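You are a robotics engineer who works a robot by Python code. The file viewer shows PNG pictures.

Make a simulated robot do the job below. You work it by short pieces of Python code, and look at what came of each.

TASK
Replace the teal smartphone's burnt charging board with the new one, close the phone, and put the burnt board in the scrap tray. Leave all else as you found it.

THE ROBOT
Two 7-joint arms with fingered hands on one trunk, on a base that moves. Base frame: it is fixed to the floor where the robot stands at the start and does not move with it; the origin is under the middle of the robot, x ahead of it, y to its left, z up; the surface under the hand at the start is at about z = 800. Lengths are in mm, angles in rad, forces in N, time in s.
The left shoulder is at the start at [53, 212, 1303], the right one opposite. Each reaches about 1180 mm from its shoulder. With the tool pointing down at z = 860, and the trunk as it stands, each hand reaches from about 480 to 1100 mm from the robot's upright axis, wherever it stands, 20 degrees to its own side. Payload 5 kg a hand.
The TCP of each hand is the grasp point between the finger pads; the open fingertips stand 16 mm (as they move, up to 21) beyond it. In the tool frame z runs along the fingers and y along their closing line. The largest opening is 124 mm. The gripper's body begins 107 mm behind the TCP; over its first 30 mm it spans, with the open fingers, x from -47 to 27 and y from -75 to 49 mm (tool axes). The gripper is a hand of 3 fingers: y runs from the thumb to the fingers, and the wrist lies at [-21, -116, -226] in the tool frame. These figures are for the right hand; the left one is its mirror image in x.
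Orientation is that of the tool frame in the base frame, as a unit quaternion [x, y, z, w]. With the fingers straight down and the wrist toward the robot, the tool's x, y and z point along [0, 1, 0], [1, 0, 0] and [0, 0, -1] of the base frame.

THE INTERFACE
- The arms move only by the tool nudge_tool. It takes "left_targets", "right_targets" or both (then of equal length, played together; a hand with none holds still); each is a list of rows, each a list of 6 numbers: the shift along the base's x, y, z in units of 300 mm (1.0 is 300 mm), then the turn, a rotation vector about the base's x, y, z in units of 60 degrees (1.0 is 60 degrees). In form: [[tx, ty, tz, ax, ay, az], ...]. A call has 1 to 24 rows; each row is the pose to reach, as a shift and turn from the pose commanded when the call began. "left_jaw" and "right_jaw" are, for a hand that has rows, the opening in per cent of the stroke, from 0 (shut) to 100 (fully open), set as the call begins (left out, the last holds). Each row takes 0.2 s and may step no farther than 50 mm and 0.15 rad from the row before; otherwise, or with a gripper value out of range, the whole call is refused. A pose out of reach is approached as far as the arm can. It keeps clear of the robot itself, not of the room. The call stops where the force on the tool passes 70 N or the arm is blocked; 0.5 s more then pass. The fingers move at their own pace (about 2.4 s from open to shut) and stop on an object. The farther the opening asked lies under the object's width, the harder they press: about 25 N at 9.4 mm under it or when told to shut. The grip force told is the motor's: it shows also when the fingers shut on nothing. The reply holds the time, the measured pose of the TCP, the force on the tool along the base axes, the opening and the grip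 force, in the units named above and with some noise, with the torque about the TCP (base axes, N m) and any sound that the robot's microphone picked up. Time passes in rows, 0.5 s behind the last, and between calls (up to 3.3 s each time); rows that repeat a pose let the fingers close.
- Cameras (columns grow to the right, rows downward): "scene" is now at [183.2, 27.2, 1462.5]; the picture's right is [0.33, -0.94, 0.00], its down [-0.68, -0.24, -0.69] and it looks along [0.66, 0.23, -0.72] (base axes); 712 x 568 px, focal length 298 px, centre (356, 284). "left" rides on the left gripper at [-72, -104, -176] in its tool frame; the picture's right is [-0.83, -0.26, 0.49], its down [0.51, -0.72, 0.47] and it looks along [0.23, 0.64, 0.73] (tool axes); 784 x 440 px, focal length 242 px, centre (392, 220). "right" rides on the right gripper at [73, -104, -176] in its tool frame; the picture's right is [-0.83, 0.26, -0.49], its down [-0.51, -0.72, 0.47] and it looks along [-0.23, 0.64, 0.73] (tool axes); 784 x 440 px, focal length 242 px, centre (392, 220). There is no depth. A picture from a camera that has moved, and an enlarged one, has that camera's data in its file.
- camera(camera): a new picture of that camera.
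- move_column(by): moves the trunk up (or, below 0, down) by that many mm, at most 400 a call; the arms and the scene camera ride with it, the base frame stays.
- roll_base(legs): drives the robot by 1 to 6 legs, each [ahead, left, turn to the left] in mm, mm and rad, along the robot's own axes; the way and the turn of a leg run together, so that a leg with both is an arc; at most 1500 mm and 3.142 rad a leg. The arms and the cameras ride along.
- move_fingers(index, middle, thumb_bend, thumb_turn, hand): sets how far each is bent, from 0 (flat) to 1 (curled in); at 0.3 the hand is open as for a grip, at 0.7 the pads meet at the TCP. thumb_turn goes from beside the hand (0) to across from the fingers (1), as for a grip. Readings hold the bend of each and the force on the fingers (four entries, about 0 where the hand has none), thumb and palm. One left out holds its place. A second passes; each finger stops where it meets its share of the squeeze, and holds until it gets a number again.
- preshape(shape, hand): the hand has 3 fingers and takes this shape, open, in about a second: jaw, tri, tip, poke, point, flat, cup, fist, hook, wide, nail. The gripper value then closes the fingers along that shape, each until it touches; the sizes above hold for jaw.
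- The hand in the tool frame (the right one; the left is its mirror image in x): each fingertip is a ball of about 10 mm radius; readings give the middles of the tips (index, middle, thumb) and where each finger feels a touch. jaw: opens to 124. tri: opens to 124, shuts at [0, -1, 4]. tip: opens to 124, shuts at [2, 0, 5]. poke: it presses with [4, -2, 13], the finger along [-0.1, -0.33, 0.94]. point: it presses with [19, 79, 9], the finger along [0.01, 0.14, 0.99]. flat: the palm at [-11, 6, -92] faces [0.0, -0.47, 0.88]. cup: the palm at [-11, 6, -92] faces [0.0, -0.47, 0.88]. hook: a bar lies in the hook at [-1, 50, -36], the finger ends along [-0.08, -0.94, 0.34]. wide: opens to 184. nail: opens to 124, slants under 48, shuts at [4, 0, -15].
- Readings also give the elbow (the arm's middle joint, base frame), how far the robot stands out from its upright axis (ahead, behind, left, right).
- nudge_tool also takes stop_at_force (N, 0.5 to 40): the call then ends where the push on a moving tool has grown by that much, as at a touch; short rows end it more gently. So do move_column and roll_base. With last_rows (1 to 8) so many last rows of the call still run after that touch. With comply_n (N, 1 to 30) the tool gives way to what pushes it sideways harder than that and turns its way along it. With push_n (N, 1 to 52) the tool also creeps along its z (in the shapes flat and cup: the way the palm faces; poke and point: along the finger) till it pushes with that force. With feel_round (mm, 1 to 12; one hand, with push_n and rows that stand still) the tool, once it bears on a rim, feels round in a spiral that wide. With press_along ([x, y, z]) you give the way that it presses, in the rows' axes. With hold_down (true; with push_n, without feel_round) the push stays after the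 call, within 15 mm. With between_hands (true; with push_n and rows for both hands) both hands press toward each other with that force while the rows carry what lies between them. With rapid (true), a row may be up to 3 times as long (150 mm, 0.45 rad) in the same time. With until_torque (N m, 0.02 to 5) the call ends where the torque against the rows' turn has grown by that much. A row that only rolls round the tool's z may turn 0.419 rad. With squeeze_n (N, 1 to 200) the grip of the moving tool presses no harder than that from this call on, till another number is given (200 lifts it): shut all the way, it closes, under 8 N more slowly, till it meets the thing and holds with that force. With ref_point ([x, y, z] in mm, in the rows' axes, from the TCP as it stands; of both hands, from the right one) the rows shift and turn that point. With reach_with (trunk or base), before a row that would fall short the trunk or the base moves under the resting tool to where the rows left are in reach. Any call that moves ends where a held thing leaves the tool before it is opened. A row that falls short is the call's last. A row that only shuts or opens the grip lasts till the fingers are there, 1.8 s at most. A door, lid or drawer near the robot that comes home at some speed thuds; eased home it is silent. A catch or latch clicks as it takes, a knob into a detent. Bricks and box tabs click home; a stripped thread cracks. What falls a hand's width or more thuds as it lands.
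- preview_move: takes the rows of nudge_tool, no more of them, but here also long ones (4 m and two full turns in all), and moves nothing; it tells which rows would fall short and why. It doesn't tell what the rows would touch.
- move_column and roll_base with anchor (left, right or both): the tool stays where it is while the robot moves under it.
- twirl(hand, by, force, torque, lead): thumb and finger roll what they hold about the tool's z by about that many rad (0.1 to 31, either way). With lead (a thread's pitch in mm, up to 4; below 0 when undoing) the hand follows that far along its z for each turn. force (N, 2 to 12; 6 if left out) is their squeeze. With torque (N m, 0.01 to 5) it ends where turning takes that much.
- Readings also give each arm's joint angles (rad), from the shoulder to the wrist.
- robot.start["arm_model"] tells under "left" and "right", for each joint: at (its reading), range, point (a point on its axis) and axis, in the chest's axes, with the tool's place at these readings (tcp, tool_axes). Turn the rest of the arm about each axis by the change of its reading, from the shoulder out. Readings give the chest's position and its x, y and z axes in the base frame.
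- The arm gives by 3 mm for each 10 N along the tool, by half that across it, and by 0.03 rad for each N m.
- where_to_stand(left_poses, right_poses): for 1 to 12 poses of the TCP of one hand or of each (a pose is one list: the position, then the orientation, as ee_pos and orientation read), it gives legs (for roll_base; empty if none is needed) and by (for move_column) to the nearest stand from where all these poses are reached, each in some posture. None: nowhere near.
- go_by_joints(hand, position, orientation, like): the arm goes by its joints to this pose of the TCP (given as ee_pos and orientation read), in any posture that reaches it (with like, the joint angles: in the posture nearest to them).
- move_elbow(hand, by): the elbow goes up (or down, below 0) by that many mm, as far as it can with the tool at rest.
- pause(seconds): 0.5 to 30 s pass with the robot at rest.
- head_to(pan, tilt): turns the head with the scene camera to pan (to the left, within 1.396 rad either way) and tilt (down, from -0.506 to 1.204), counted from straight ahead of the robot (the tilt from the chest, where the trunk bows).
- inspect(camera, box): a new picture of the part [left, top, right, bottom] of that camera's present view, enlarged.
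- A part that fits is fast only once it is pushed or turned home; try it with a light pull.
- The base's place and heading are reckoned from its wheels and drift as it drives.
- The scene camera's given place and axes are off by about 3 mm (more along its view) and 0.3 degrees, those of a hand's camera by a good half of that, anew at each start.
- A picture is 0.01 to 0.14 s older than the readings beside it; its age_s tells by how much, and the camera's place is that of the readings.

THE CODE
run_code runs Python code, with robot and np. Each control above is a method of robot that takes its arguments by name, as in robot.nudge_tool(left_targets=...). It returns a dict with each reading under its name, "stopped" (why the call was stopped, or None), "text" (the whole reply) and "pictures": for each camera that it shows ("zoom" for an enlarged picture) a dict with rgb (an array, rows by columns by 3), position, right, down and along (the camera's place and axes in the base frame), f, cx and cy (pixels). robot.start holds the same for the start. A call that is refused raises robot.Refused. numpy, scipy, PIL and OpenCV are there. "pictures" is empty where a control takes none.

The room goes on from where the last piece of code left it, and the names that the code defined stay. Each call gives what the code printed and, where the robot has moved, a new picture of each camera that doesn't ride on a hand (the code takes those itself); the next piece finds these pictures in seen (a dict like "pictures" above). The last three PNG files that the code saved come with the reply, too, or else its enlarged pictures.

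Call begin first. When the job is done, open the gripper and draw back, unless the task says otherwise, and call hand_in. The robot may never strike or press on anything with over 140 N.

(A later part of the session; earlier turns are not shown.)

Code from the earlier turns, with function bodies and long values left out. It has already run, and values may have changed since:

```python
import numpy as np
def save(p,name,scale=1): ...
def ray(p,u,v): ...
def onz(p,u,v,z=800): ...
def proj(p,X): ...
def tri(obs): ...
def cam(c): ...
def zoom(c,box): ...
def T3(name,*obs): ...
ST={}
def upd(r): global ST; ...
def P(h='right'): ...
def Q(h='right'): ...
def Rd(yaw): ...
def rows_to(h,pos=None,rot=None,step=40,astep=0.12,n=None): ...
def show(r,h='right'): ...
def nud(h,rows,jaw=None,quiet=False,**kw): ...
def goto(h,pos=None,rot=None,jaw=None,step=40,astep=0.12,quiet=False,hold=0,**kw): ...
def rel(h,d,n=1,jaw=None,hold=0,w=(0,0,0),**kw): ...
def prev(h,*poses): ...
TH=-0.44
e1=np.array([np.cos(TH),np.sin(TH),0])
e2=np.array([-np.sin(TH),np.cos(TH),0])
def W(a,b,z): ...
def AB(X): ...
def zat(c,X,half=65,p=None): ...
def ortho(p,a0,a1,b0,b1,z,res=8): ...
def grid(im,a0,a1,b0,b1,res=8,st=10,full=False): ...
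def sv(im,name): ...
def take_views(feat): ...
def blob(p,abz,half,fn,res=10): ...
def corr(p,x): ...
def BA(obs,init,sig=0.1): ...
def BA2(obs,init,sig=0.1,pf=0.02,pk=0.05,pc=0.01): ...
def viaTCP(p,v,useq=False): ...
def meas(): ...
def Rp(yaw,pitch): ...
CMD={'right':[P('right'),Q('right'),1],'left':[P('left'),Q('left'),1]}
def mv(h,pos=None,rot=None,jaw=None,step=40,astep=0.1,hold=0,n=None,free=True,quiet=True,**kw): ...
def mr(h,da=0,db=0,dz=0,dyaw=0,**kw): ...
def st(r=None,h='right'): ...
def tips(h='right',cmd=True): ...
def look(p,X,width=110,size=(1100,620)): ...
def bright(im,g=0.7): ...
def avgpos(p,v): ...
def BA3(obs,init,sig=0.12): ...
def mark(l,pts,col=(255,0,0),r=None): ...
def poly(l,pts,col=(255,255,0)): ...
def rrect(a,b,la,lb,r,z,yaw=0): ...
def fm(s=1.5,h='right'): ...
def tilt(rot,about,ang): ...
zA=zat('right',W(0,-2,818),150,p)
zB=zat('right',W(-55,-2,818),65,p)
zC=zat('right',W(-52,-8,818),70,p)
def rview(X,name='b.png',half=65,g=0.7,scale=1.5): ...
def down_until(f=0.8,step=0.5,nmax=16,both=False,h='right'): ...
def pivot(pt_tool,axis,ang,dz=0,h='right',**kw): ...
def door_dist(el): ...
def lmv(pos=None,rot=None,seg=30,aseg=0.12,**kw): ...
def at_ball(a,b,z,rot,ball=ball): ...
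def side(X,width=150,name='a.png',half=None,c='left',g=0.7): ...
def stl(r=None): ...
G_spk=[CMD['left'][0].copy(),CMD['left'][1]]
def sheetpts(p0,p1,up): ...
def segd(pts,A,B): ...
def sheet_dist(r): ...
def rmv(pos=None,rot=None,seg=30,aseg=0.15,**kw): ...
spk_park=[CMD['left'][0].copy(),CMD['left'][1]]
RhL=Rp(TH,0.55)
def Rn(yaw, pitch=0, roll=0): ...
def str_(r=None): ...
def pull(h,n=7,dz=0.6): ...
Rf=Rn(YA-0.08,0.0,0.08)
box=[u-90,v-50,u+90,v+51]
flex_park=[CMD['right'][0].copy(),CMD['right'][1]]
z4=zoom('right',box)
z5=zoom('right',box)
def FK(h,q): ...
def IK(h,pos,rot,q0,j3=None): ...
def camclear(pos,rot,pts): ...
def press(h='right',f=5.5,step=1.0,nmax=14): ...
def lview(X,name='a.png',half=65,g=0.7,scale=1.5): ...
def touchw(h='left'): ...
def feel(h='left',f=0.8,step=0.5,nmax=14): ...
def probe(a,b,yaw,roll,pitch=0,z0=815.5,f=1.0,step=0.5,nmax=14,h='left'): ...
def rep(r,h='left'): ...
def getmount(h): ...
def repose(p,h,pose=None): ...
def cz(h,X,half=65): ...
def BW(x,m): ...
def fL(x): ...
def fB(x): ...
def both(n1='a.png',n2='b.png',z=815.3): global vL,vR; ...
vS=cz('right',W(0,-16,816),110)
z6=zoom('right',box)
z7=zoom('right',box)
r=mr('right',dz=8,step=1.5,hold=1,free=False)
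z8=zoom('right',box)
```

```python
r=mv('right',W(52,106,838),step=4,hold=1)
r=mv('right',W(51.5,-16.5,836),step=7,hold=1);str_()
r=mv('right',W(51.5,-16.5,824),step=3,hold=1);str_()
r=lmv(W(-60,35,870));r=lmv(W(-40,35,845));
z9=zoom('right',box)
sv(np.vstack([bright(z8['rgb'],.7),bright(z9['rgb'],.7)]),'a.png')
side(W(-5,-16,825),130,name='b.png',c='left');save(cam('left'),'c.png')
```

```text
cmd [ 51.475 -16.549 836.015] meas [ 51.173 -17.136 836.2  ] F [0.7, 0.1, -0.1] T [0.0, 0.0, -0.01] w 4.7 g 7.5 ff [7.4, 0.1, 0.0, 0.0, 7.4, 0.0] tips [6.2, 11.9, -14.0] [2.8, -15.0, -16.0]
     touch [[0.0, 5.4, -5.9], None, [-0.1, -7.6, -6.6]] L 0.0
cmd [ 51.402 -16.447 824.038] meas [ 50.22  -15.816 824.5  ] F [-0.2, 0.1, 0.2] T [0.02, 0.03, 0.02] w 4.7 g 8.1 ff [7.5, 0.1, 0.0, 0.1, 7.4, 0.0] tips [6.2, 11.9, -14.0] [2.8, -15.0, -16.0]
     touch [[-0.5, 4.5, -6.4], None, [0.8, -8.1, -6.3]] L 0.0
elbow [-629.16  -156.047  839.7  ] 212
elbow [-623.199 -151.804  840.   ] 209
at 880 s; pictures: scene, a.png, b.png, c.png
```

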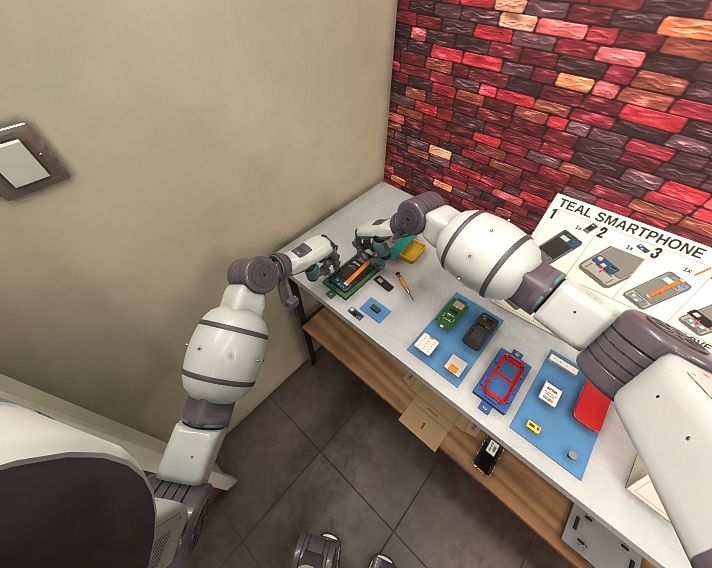

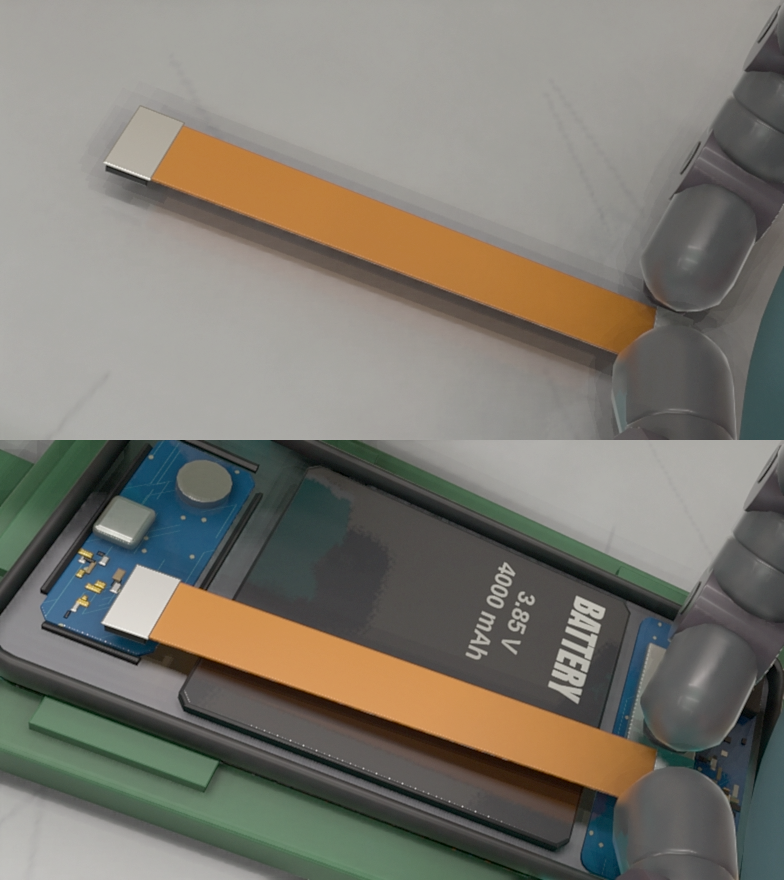

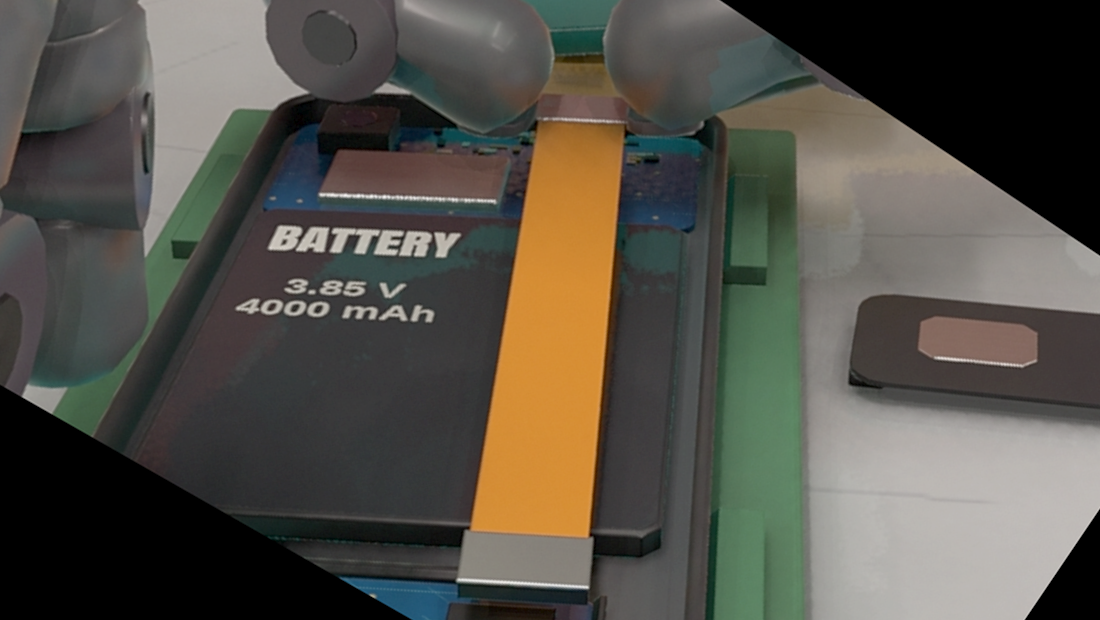

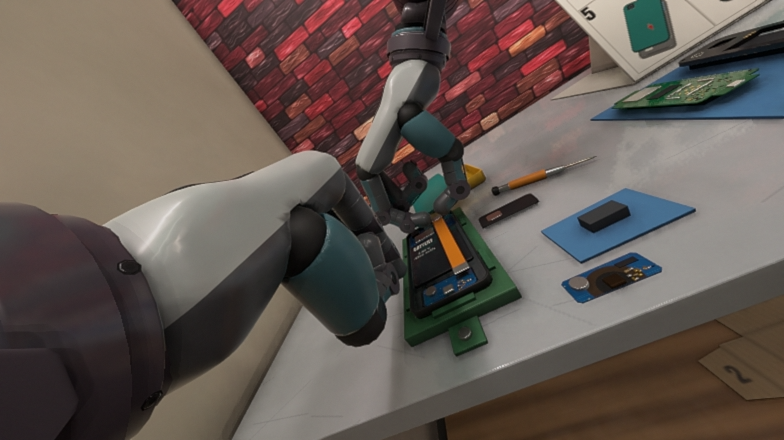

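```python
r=lmv(W(-40,55,845))
print(AB(repose(cam('left'),'left')['position']))
def fview(z=815.6):
    global fL1,fL2,fR1,fR2
    fL1=cz('left',W(-54,-17,818));fL2=cz('left',W(40,-17,818));fR1=cz('right',W(-54,-17,818));fR2=cz('right',W(40,-17,818))
    res=12
    row1=[grid(bright(ortho(v,30,66,-34,0,z,res),.7),30,66,-34,0,res,5) for v in (fL2,fR2)]
    row2=[grid(bright(ortho(v,-68,-32,-34,0,z,res),.7),-68,-32,-34,0,res,5) for v in (fL1,fR1)]
    sv(np.vstack([np.hstack(row1),np.hstack(row2)]),'a.png')
fview()
side(W(-20,-17,820),70,name='b.png',c='left')
```

```text
elbow [-620.775 -134.415  843.4  ] 192
[-220.299  -18.048  941.026]
at 881 s; pictures: scene, a.png, b.png
```

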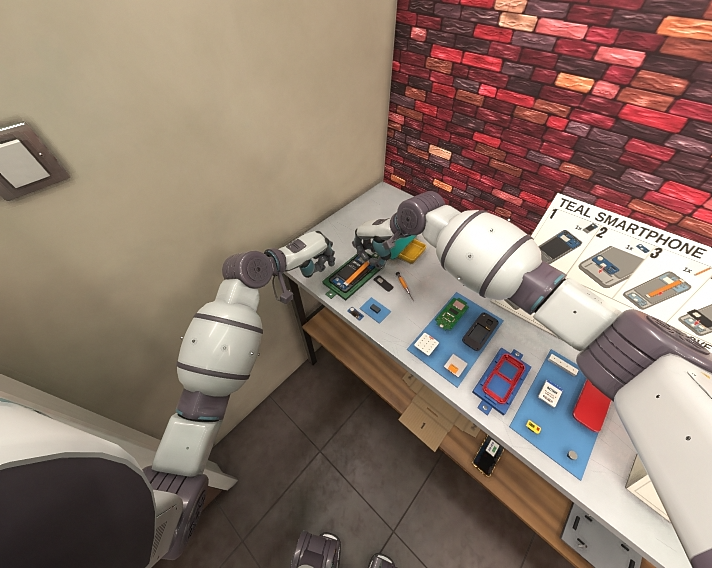

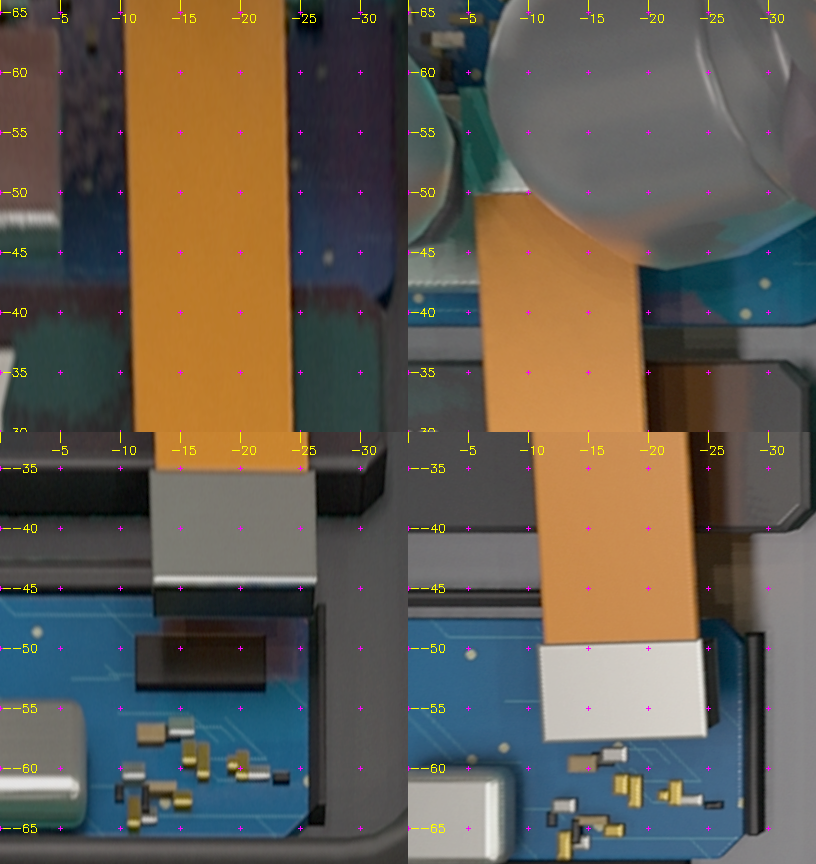

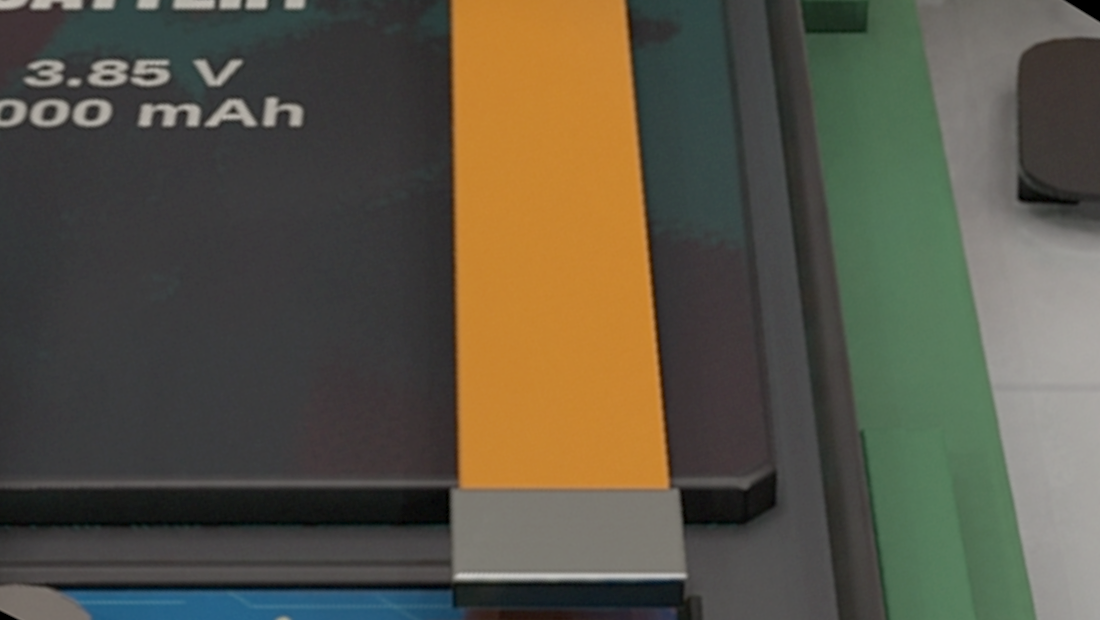

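```python
r=pivot([4,-1,-6],[0,0,1],-0.024,h='right',hold=1)
r=mr('right',db=0.6,da=-0.8,dz=-3,hold=2,free=False);str_()
fview();print(AB(fR1['position']))
```

```text
cmd [ 50.618 -15.934 821.038] meas [ 51.061 -16.194 820.8  ] F [-0.22, 0.08, -0.19] T [0.01, 0.0, -0.04] w 4.7 g 8.5 ff [7.6, 0.1, 0.0, 0.0, 7.4, 0.0] tips [6.2, 11.9, -14.0] [2.8, -15.0, -16.0]
     touch [[0.2, 4.3, -6.5], None, [0.6, -7.9, -5.2]] L 0.0
[ -18.56  -112.637 1001.42 ]
at 882 s; pictures: scene, a.png
```

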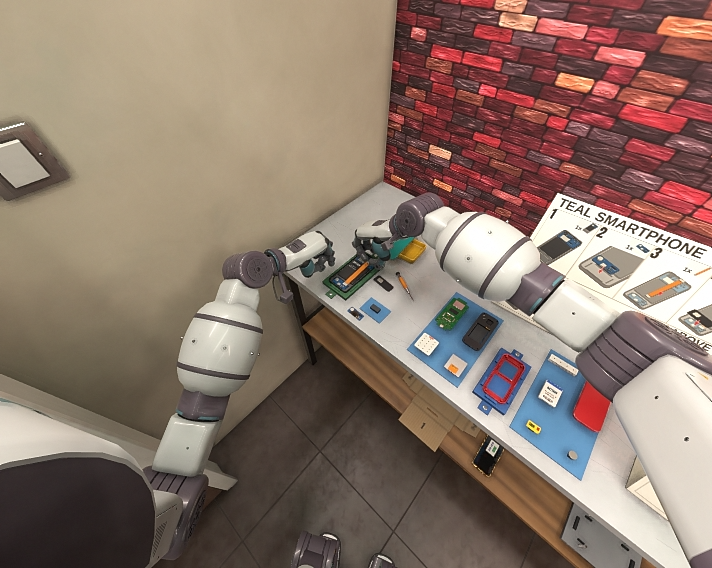

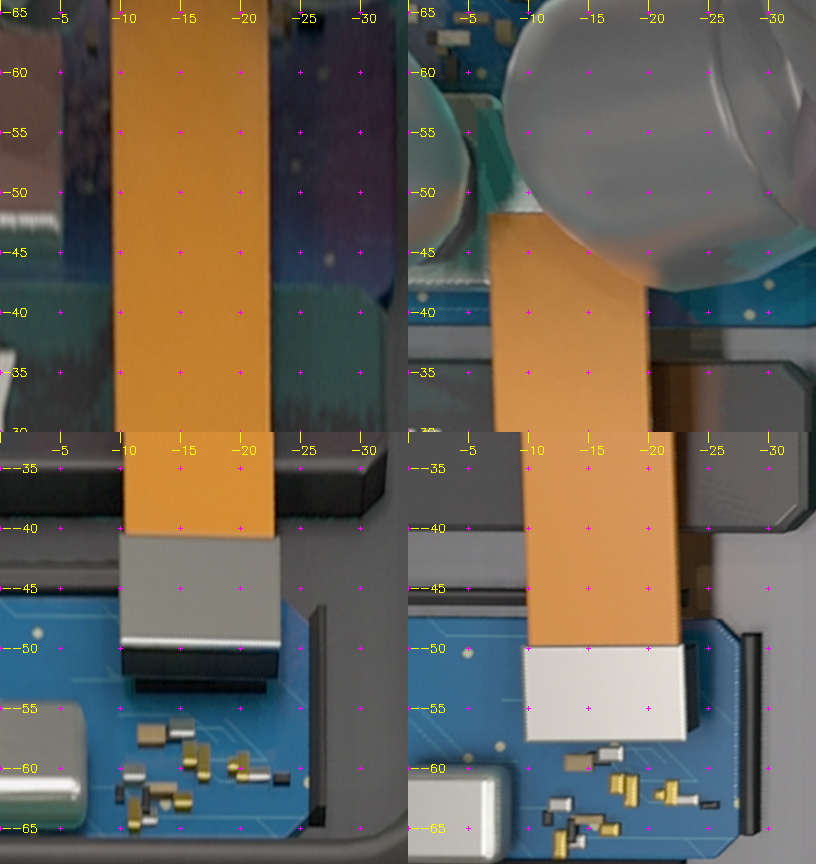

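```python
r=mr('right',da=-0.5,dz=-1.5,hold=1,free=False);rep(r,'right')
for i in range(4):
    r=mr('right',dz=-1.0,hold=2,free=False);rep(r,'right')
    if r['right_mean force'][2]>1.0 or r['stopped'] or 'heard' in r['text']: break
fview()
```

```text
[ 50.12 -15.93 819.54] 7.6 7.3 [-0.4  0.3  0.6] w 4.7 [[51.4, -10.7, 826.1], None, [49.8, -24.9, 825.9]]
[ 50.12 -15.93 818.54] 7.6 7.4 [ 0.1  0.  -0.1] w 4.7 [[51.9, -10.9, 824.3], None, [49.8, -23.8, 824.9]]
[ 50.12 -15.93 817.54] 7.8 7.5 [-0.3  0.1 -0.3] w 4.7 [[51.6, -11.6, 823.5], None, [49.5, -23.3, 824.2]]
[ 50.12 -15.93 816.54] 7.9 7.4 [ 0.1  0.1 -0.2] w 4.7 [[51.6, -10.1, 822.3], None, [49.4, -24.2, 822.5]]
[ 50.12 -15.93 815.54] 8.2 7.5 [-0.  -0.   0.2] w 4.7 [[51.5, -11.5, 821.5], None, [50.0, -24.3, 822.1]]
at 885 s; pictures: scene, a.png
```

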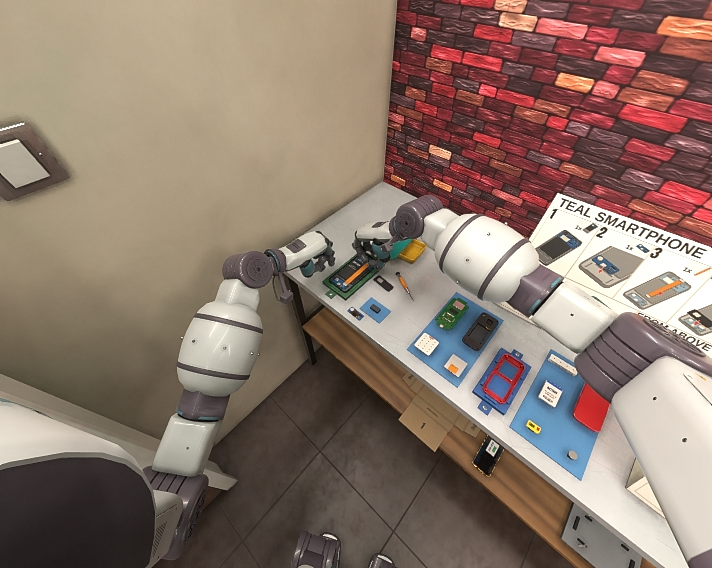

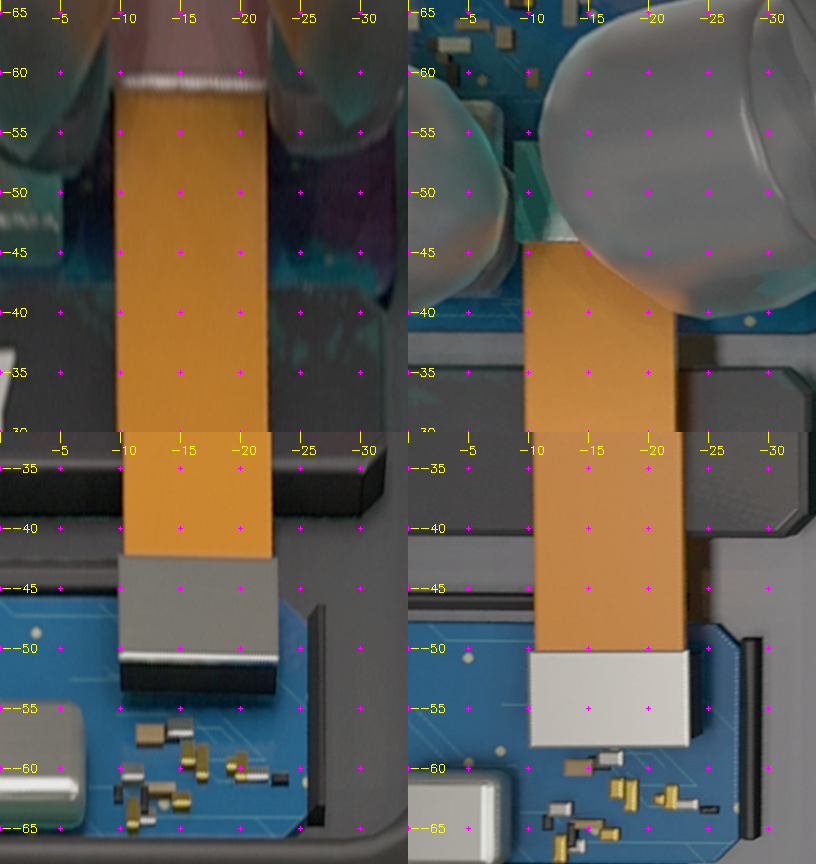

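```python
mr('right',da=-0.4,free=False)
for i in range(8):
    r=mr('right',dz=-0.5,hold=2,free=False);rep(r,'right')
    if r['right_mean force'][2]>3.0 or r['stopped'] or 'heard' in r['text']: break
fview()
```

```text
[ 49.72 -15.93 815.04] 8.2 7.4 [ 0.  -0.1  0.1] w 4.7 [[51.1, -10.8, 821.2], None, [48.9, -23.4, 821.5]]
[ 49.72 -15.93 814.54] 8.6 7.4 [ 0.   0.4 -0.2] w 4.7 [[50.2, -11.7, 820.8], None, [51.1, -24.0, 820.9]]
[ 49.72 -15.93 814.04] 9.3 7.6 [ 0.3 -0.1  0. ] w 4.7 [[50.5, -11.5, 820.0], None, [50.1, -24.3, 819.7]]
[ 49.72 -15.93 813.54] 9.3 7.7 [ 0.2 -0.   0.2] w 4.7 [[50.4, -10.9, 819.5], None, [49.6, -23.8, 820.0]]
   >> heard: snap
[ 49.72 -15.93 813.04] 10.1 8.7 [0.3 0.4 1.3] w 5.1 [[50.9, -10.8, 819.7], None, [50.1, -25.6, 818.9]]
at 889 s; pictures: scene, a.png
```

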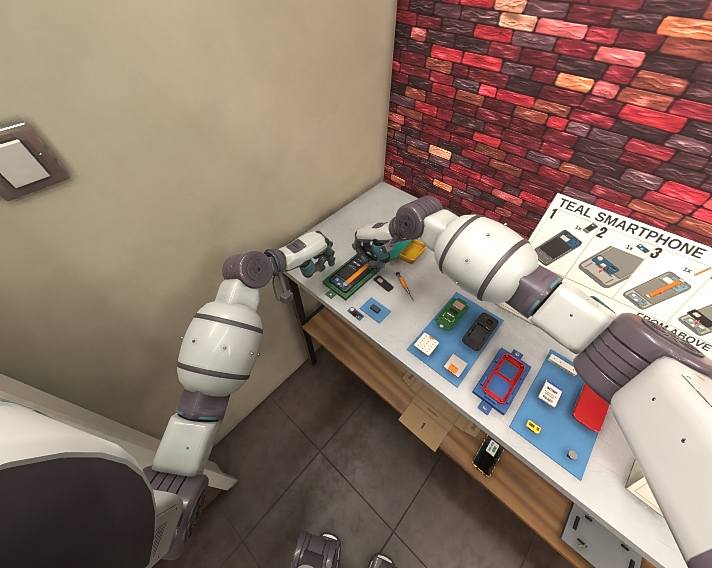

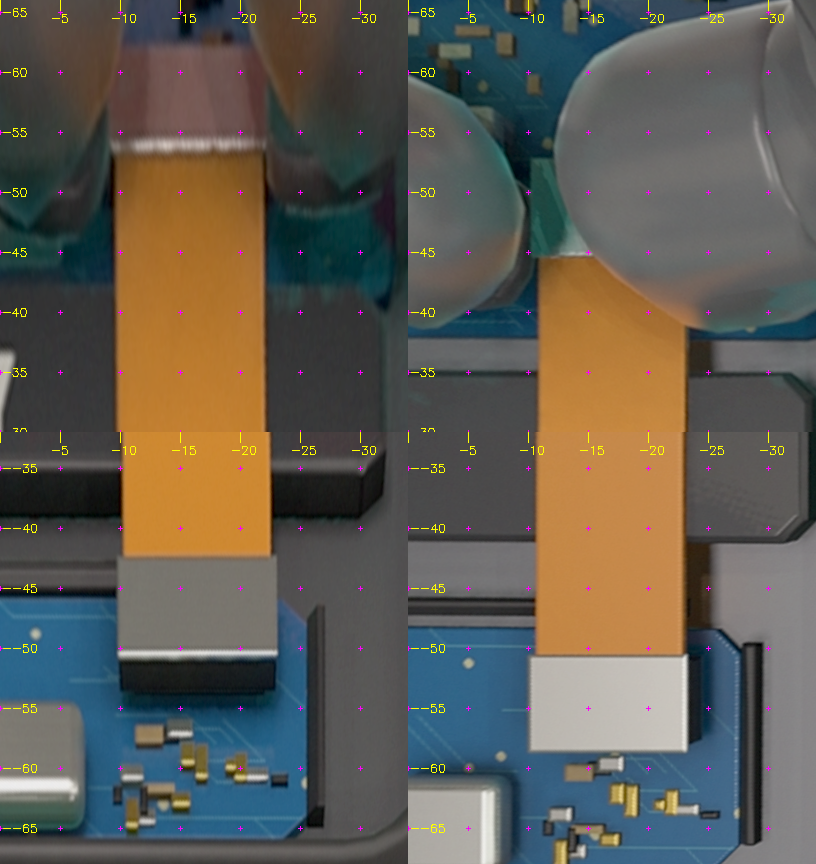

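```python
r=mv('right',jaw=9,hold=4,free=False);rep(r,'right')
r=mr('right',dz=4,step=1,hold=1,free=False);rep(r,'right')
r=mr('right',dz=30,step=8,hold=1);rep(r,'right')
r=rmv(W(70,-20,870))
ballL2=np.array(ST['left_fingertips'][0]);print(ballL2)
r=lmv(at_ball(-54,-17,850,RhL,ballL2),RhL)
r=mv('left',at_ball(-54,-17,831,RhL,ballL2),step=7,hold=1)
v=cz('right',W(-54,-17,820));save(dict(rgb=bright(v['rgb'],.7)),'b.png',1.3)
v=cz('left',W(-54,-17,820));save(dict(rgb=bright(v['rgb'],.7)),'a.png',1.3)
```

```text
[ 49.72 -15.93 813.04] 0.1 3.1 [0.1 0.8 1.4] w 11.9 [None, None, [45.8, -36.3, 820.5]]
[ 49.72 -15.93 817.04] 0.0 0.0 [-0.5 -0.1 -0.2] w 11.7 []
[ 49.6  -15.97 847.  ] 0.1 0.1 [0.9 0.9 0.1] w 11.5 []
R elbow [  -2.401 -570.568 1091.9  ] sheet 172
[-4.8  0.6  4.2]
elbow [-655.382 -163.971  841.1  ] 219
at 899 s; pictures: scene, b.png, a.png
```

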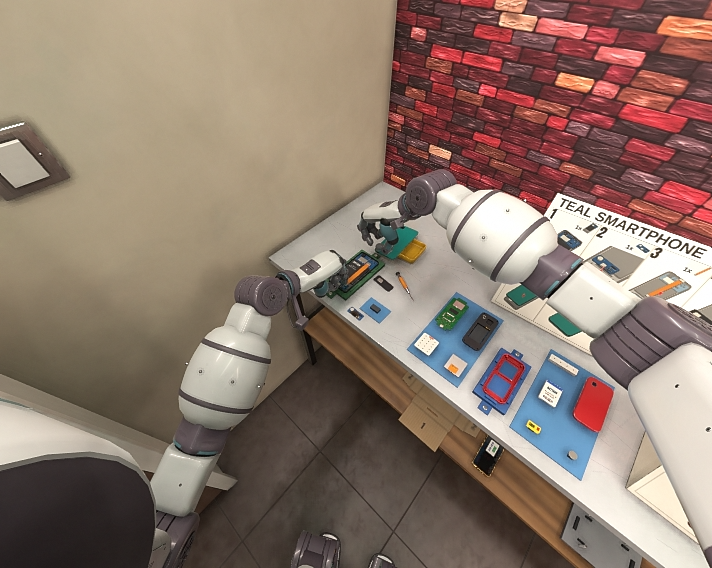

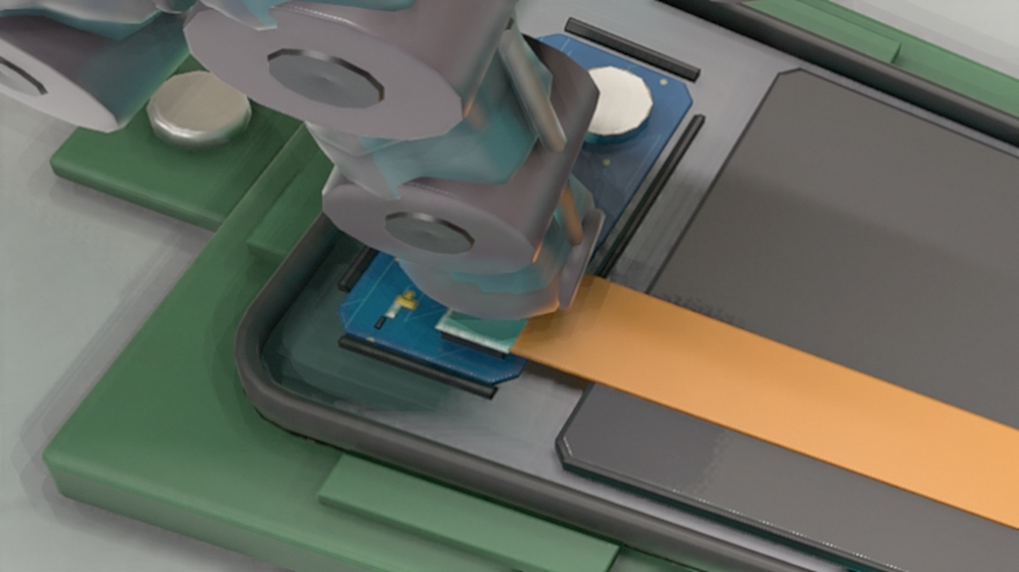

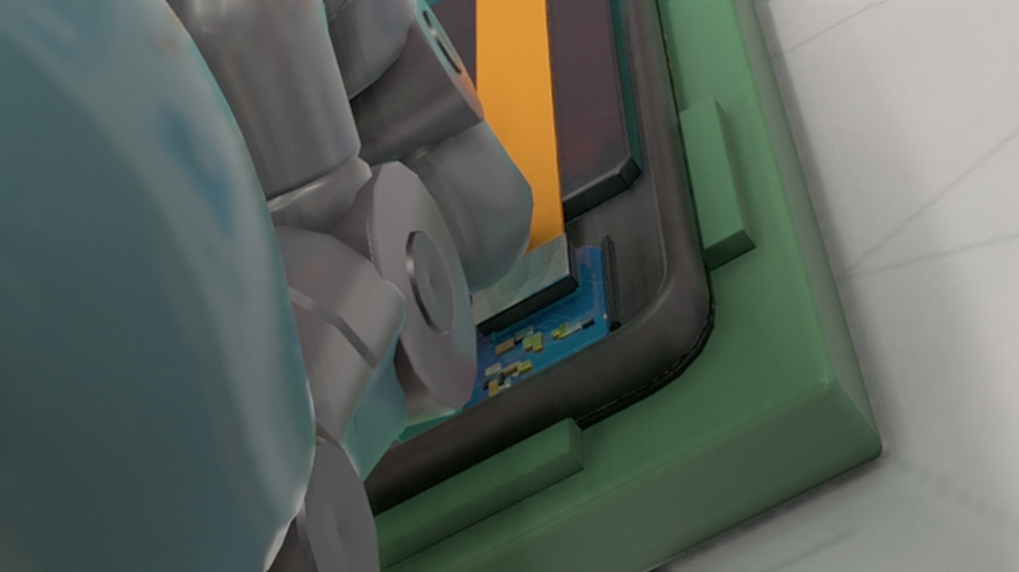

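```python
for i in range(12):
    r=mr('left',dz=-0.8,hold=2,free=False);rep(r)
    if r['left_finger forces'][0]>3.5 or r['stopped']: break
r=mr('left',dz=20,step=5,free=False)
r=lmv(W(-110,20,880))
r=rmv(W(70,20,870))
vF=cz('right',W(0,-16,816),110)
sv(np.hstack([grid(bright(ortho(v,-75,70,-36,32,818.5,7),.7),-75,70,-36,32,7,10) for v in (vF,zA,zB,zC)]),'b.png')
```

```text
[-56.74 -12.21 833.51] 0.0 0.0 [-0.2 -0.  -0.5] w 0.0 []
[-56.74 -12.21 832.71] 0.0 0.0 [0.  0.1 0.1] w 0.0 []
[-56.74 -12.21 831.91] 0.0 0.0 [-0.1 -0.   0.3] w 0.0 []
[-56.74 -12.21 831.11] 0.6 0.0 [ 0.2 -0.   0.4] w 0.0 [[-52.5, -16.5, 819.6], None, None]
[-56.74 -12.21 830.31] 1.7 0.0 [ 0.7 -0.1  1.7] w 0.0 [[-54.0, -17.2, 818.5], None, None]
[-56.74 -12.21 829.51] 1.3 0.1 [0.3 0.1 2.2] w 0.0 [[-53.2, -16.3, 818.5], None, None]
[-56.74 -12.21 828.71] 7.0 0.1 [2.4 0.7 4.6] w 0.0 [[-50.8, -21.1, 816.7], None, None]
elbow [-698.131 -138.67   852.7  ] 194
R elbow [  -8.784 -528.368 1099.8  ] sheet 192
at 911 s; pictures: scene, b.png
```

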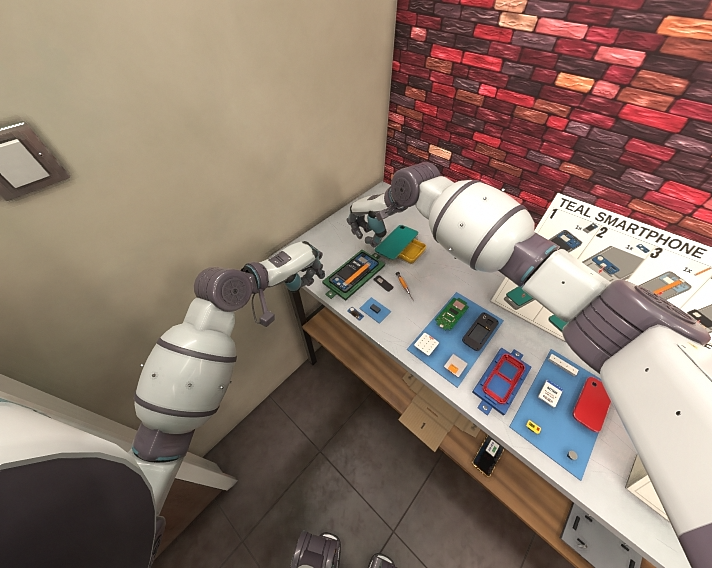

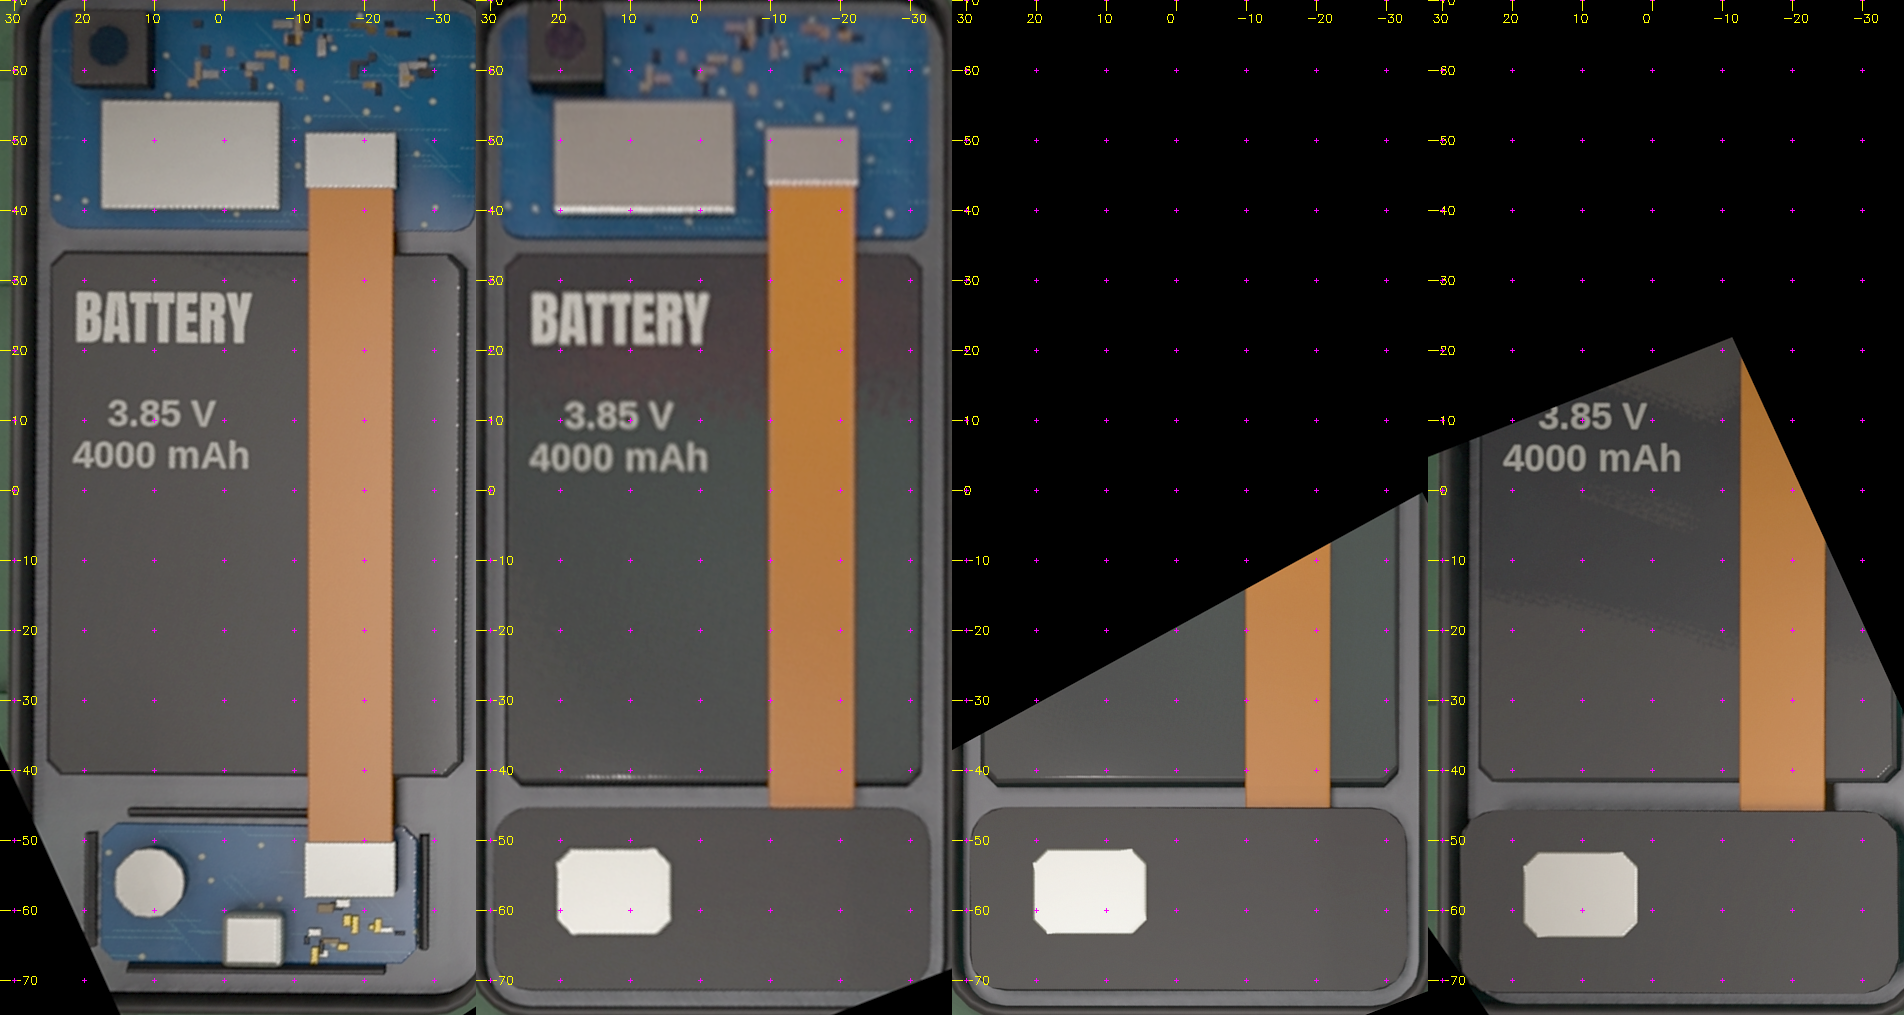

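```python
r=rmv(W(100,0,870))
sR1=cz('right',W(31,-86,803))
r=rmv(W(110,60,885))
r=lmv(W(-60,-20,860),RhL)
sL1=cz('left',W(31,-86,803))
sv(np.vstack([grid(bright(ortho(v,8,52,-126,-46,803,10),.7),8,52,-126,-46,10,5) for v in (sR1,sL1)]),'a.png')
side(W(31,-86,802),80,name='b.png',c='left')
print(AB(G_spk[0]),(G_spk[1]*Rd(TH).inv()).as_rotvec(),AB(spk_park[0]),(spk_park[1]*Rd(TH).inv()).as_rotvec())
```

```text
R elbow [  -2.693 -543.184 1102.1  ] sheet 199
R elbow [ -24.696 -472.969 1118.   ] sheet 224
elbow [-659.603 -166.511  837.4  ] 222
[-56.172  -0.013 812.018] [-0.103  0.087 -0.002] [ 25.058 -88.162 796.173] [-0.111  0.069  0.075]
at 918 s; pictures: scene, a.png, b.png
```

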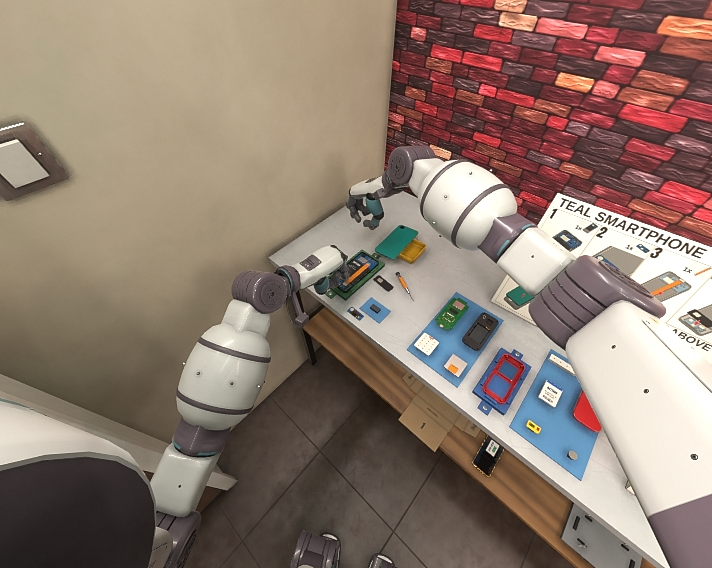

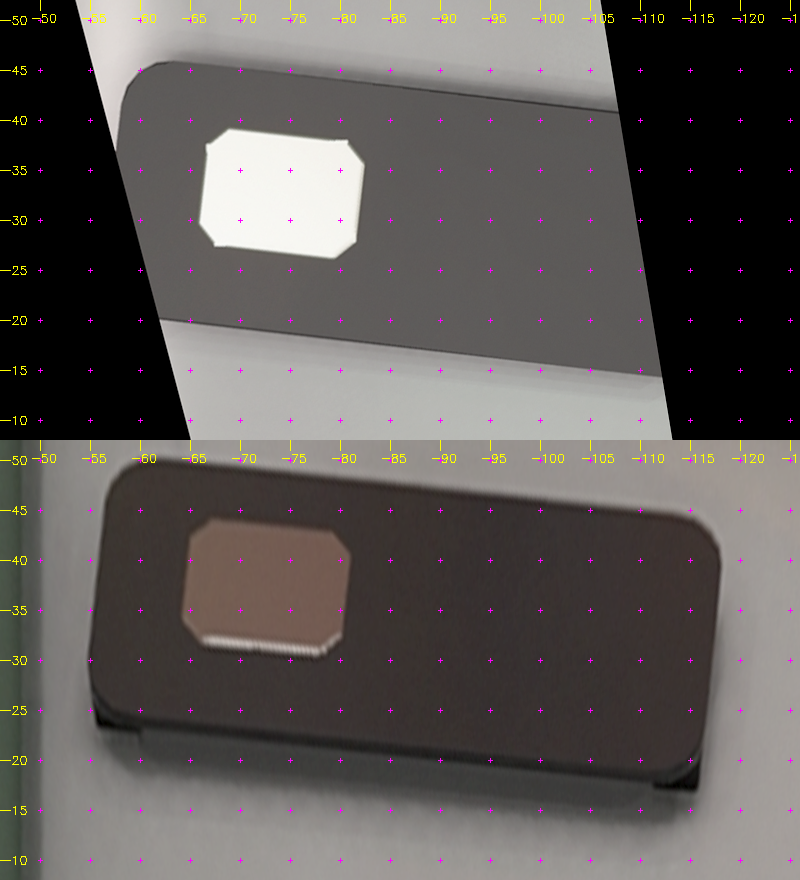

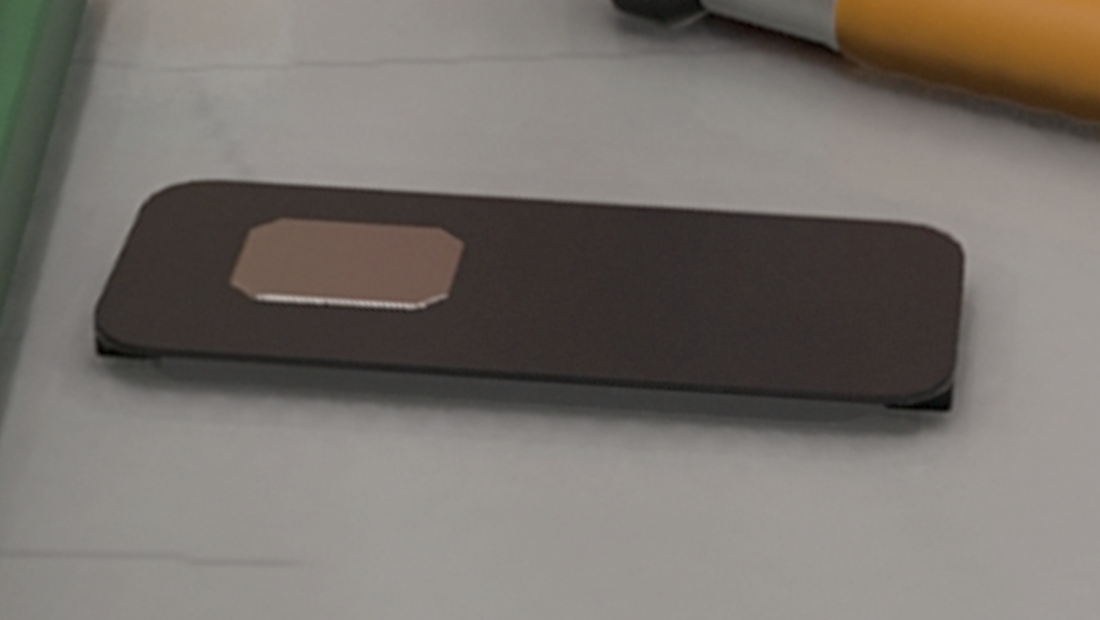

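```python
p=repose(cam('right'),'right')
sv(grid(bright(ortho(p,-10,130,-220,-30,805,4),.8),-10,130,-220,-30,4,20),'a.png')
Rs2=tilt(tilt(Rd(TH-0.03),e2,-0.015),e1,-0.13)
r=lmv(W(-20,-60,870),Rs2)
r=upd(robot.preshape(shape='nail',hand='left'))
r=mv('left',jaw=22,hold=12,free=False);stl()
r=lmv(W(30,-85,840),Rs2);stl()
v=cz('left',W(31,-88,803));save(dict(rgb=bright(v['rgb'],.7)),'b.png',1.3);save(cam('right'),'c.png')
```

```text
elbow [-509.174  -98.897  865.3  ] 209
cmd [-20.017 -60.062 870.023] meas [-20.269 -60.717 870.1  ] F [-0.03, 0.04, 0.03] T [-0.01, -0.01, 0.01] w 28.3 g 0.1 ff [0.0, 0.1, 0.0, 0.0, 0.1, 0.1] tips [-4.0, 24.0, -15.2] [-2.5, -25.2, -17.4]
     touch None R 0.0
elbow [-482.913  -98.802  871.   ] 227
cmd [ 29.883 -85.065 839.862] meas [ 28.478 -85.847 838.2  ] F [0.3, 0.5, -0.7] T [0.0, -0.03, 0.0] w 28.3 g 0.1 ff [0.1, 0.0, 0.0, 0.0, 0.0, 0.1] tips [-4.0, 24.0, -15.2] [-2.5, -25.2, -17.4]
     touch None R 0.0
at 931 s; pictures: scene, a.png, b.png, c.png
```

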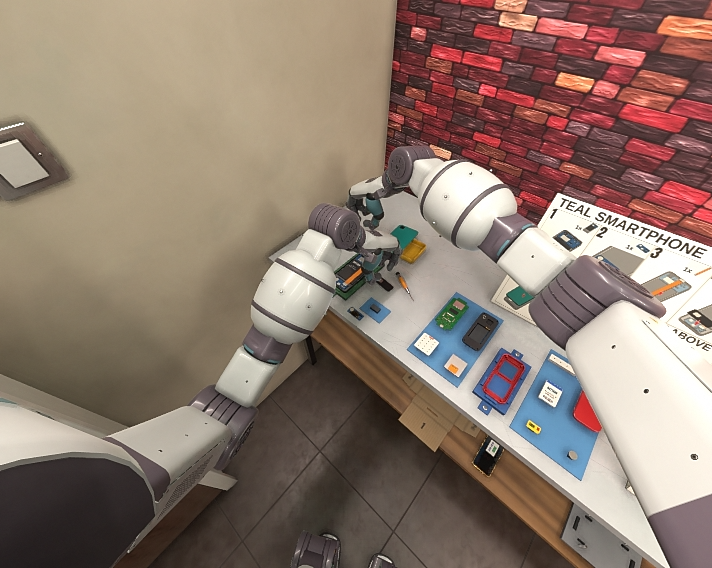

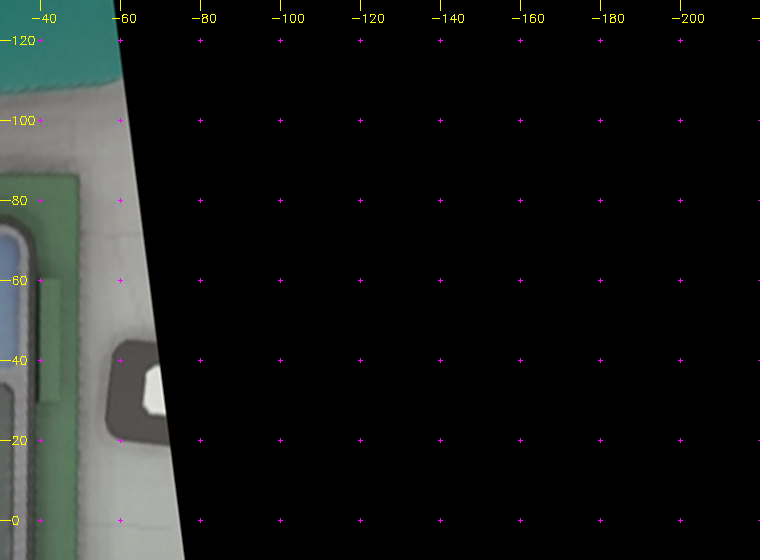

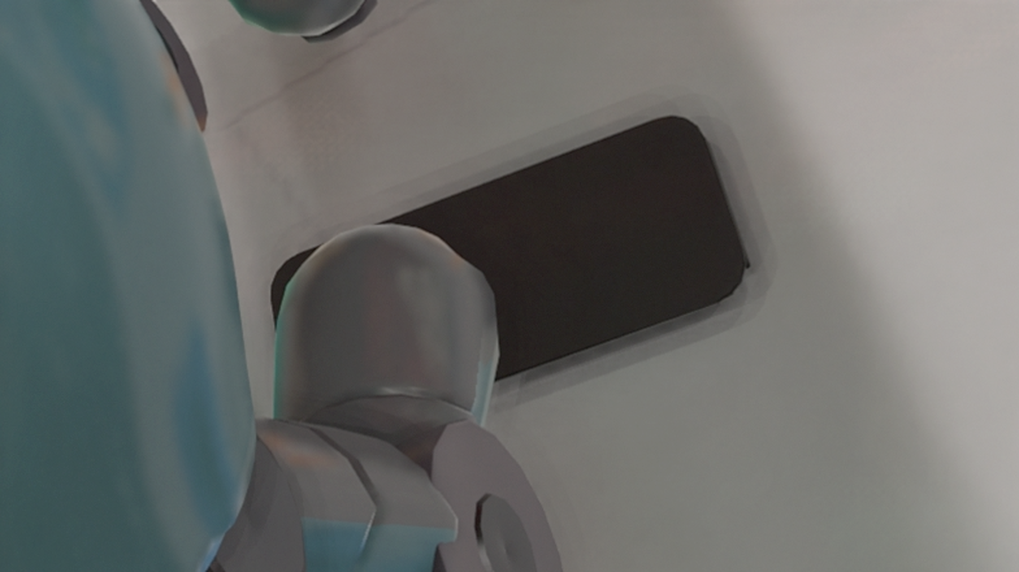

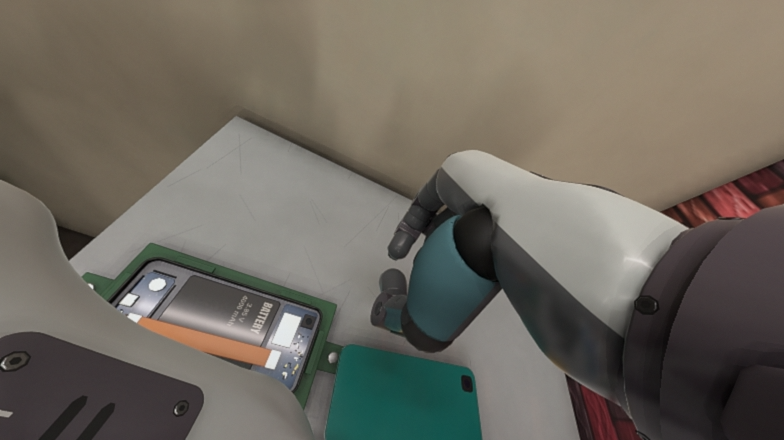

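```python
p=repose(cam('left'),'left')
sv(grid(bright(ortho(p,-10,130,-220,-30,805,4),.8),-10,130,-220,-30,4,20),'a.png')
sv(grid(bright(ortho(v,8,52,-126,-46,803,10),.7),8,52,-126,-46,10,5),'b.png');print(AB(p['position']))
```

```text
[ -78.662 -131.801 1021.878]
at 931 s; pictures: a.png, b.png
```

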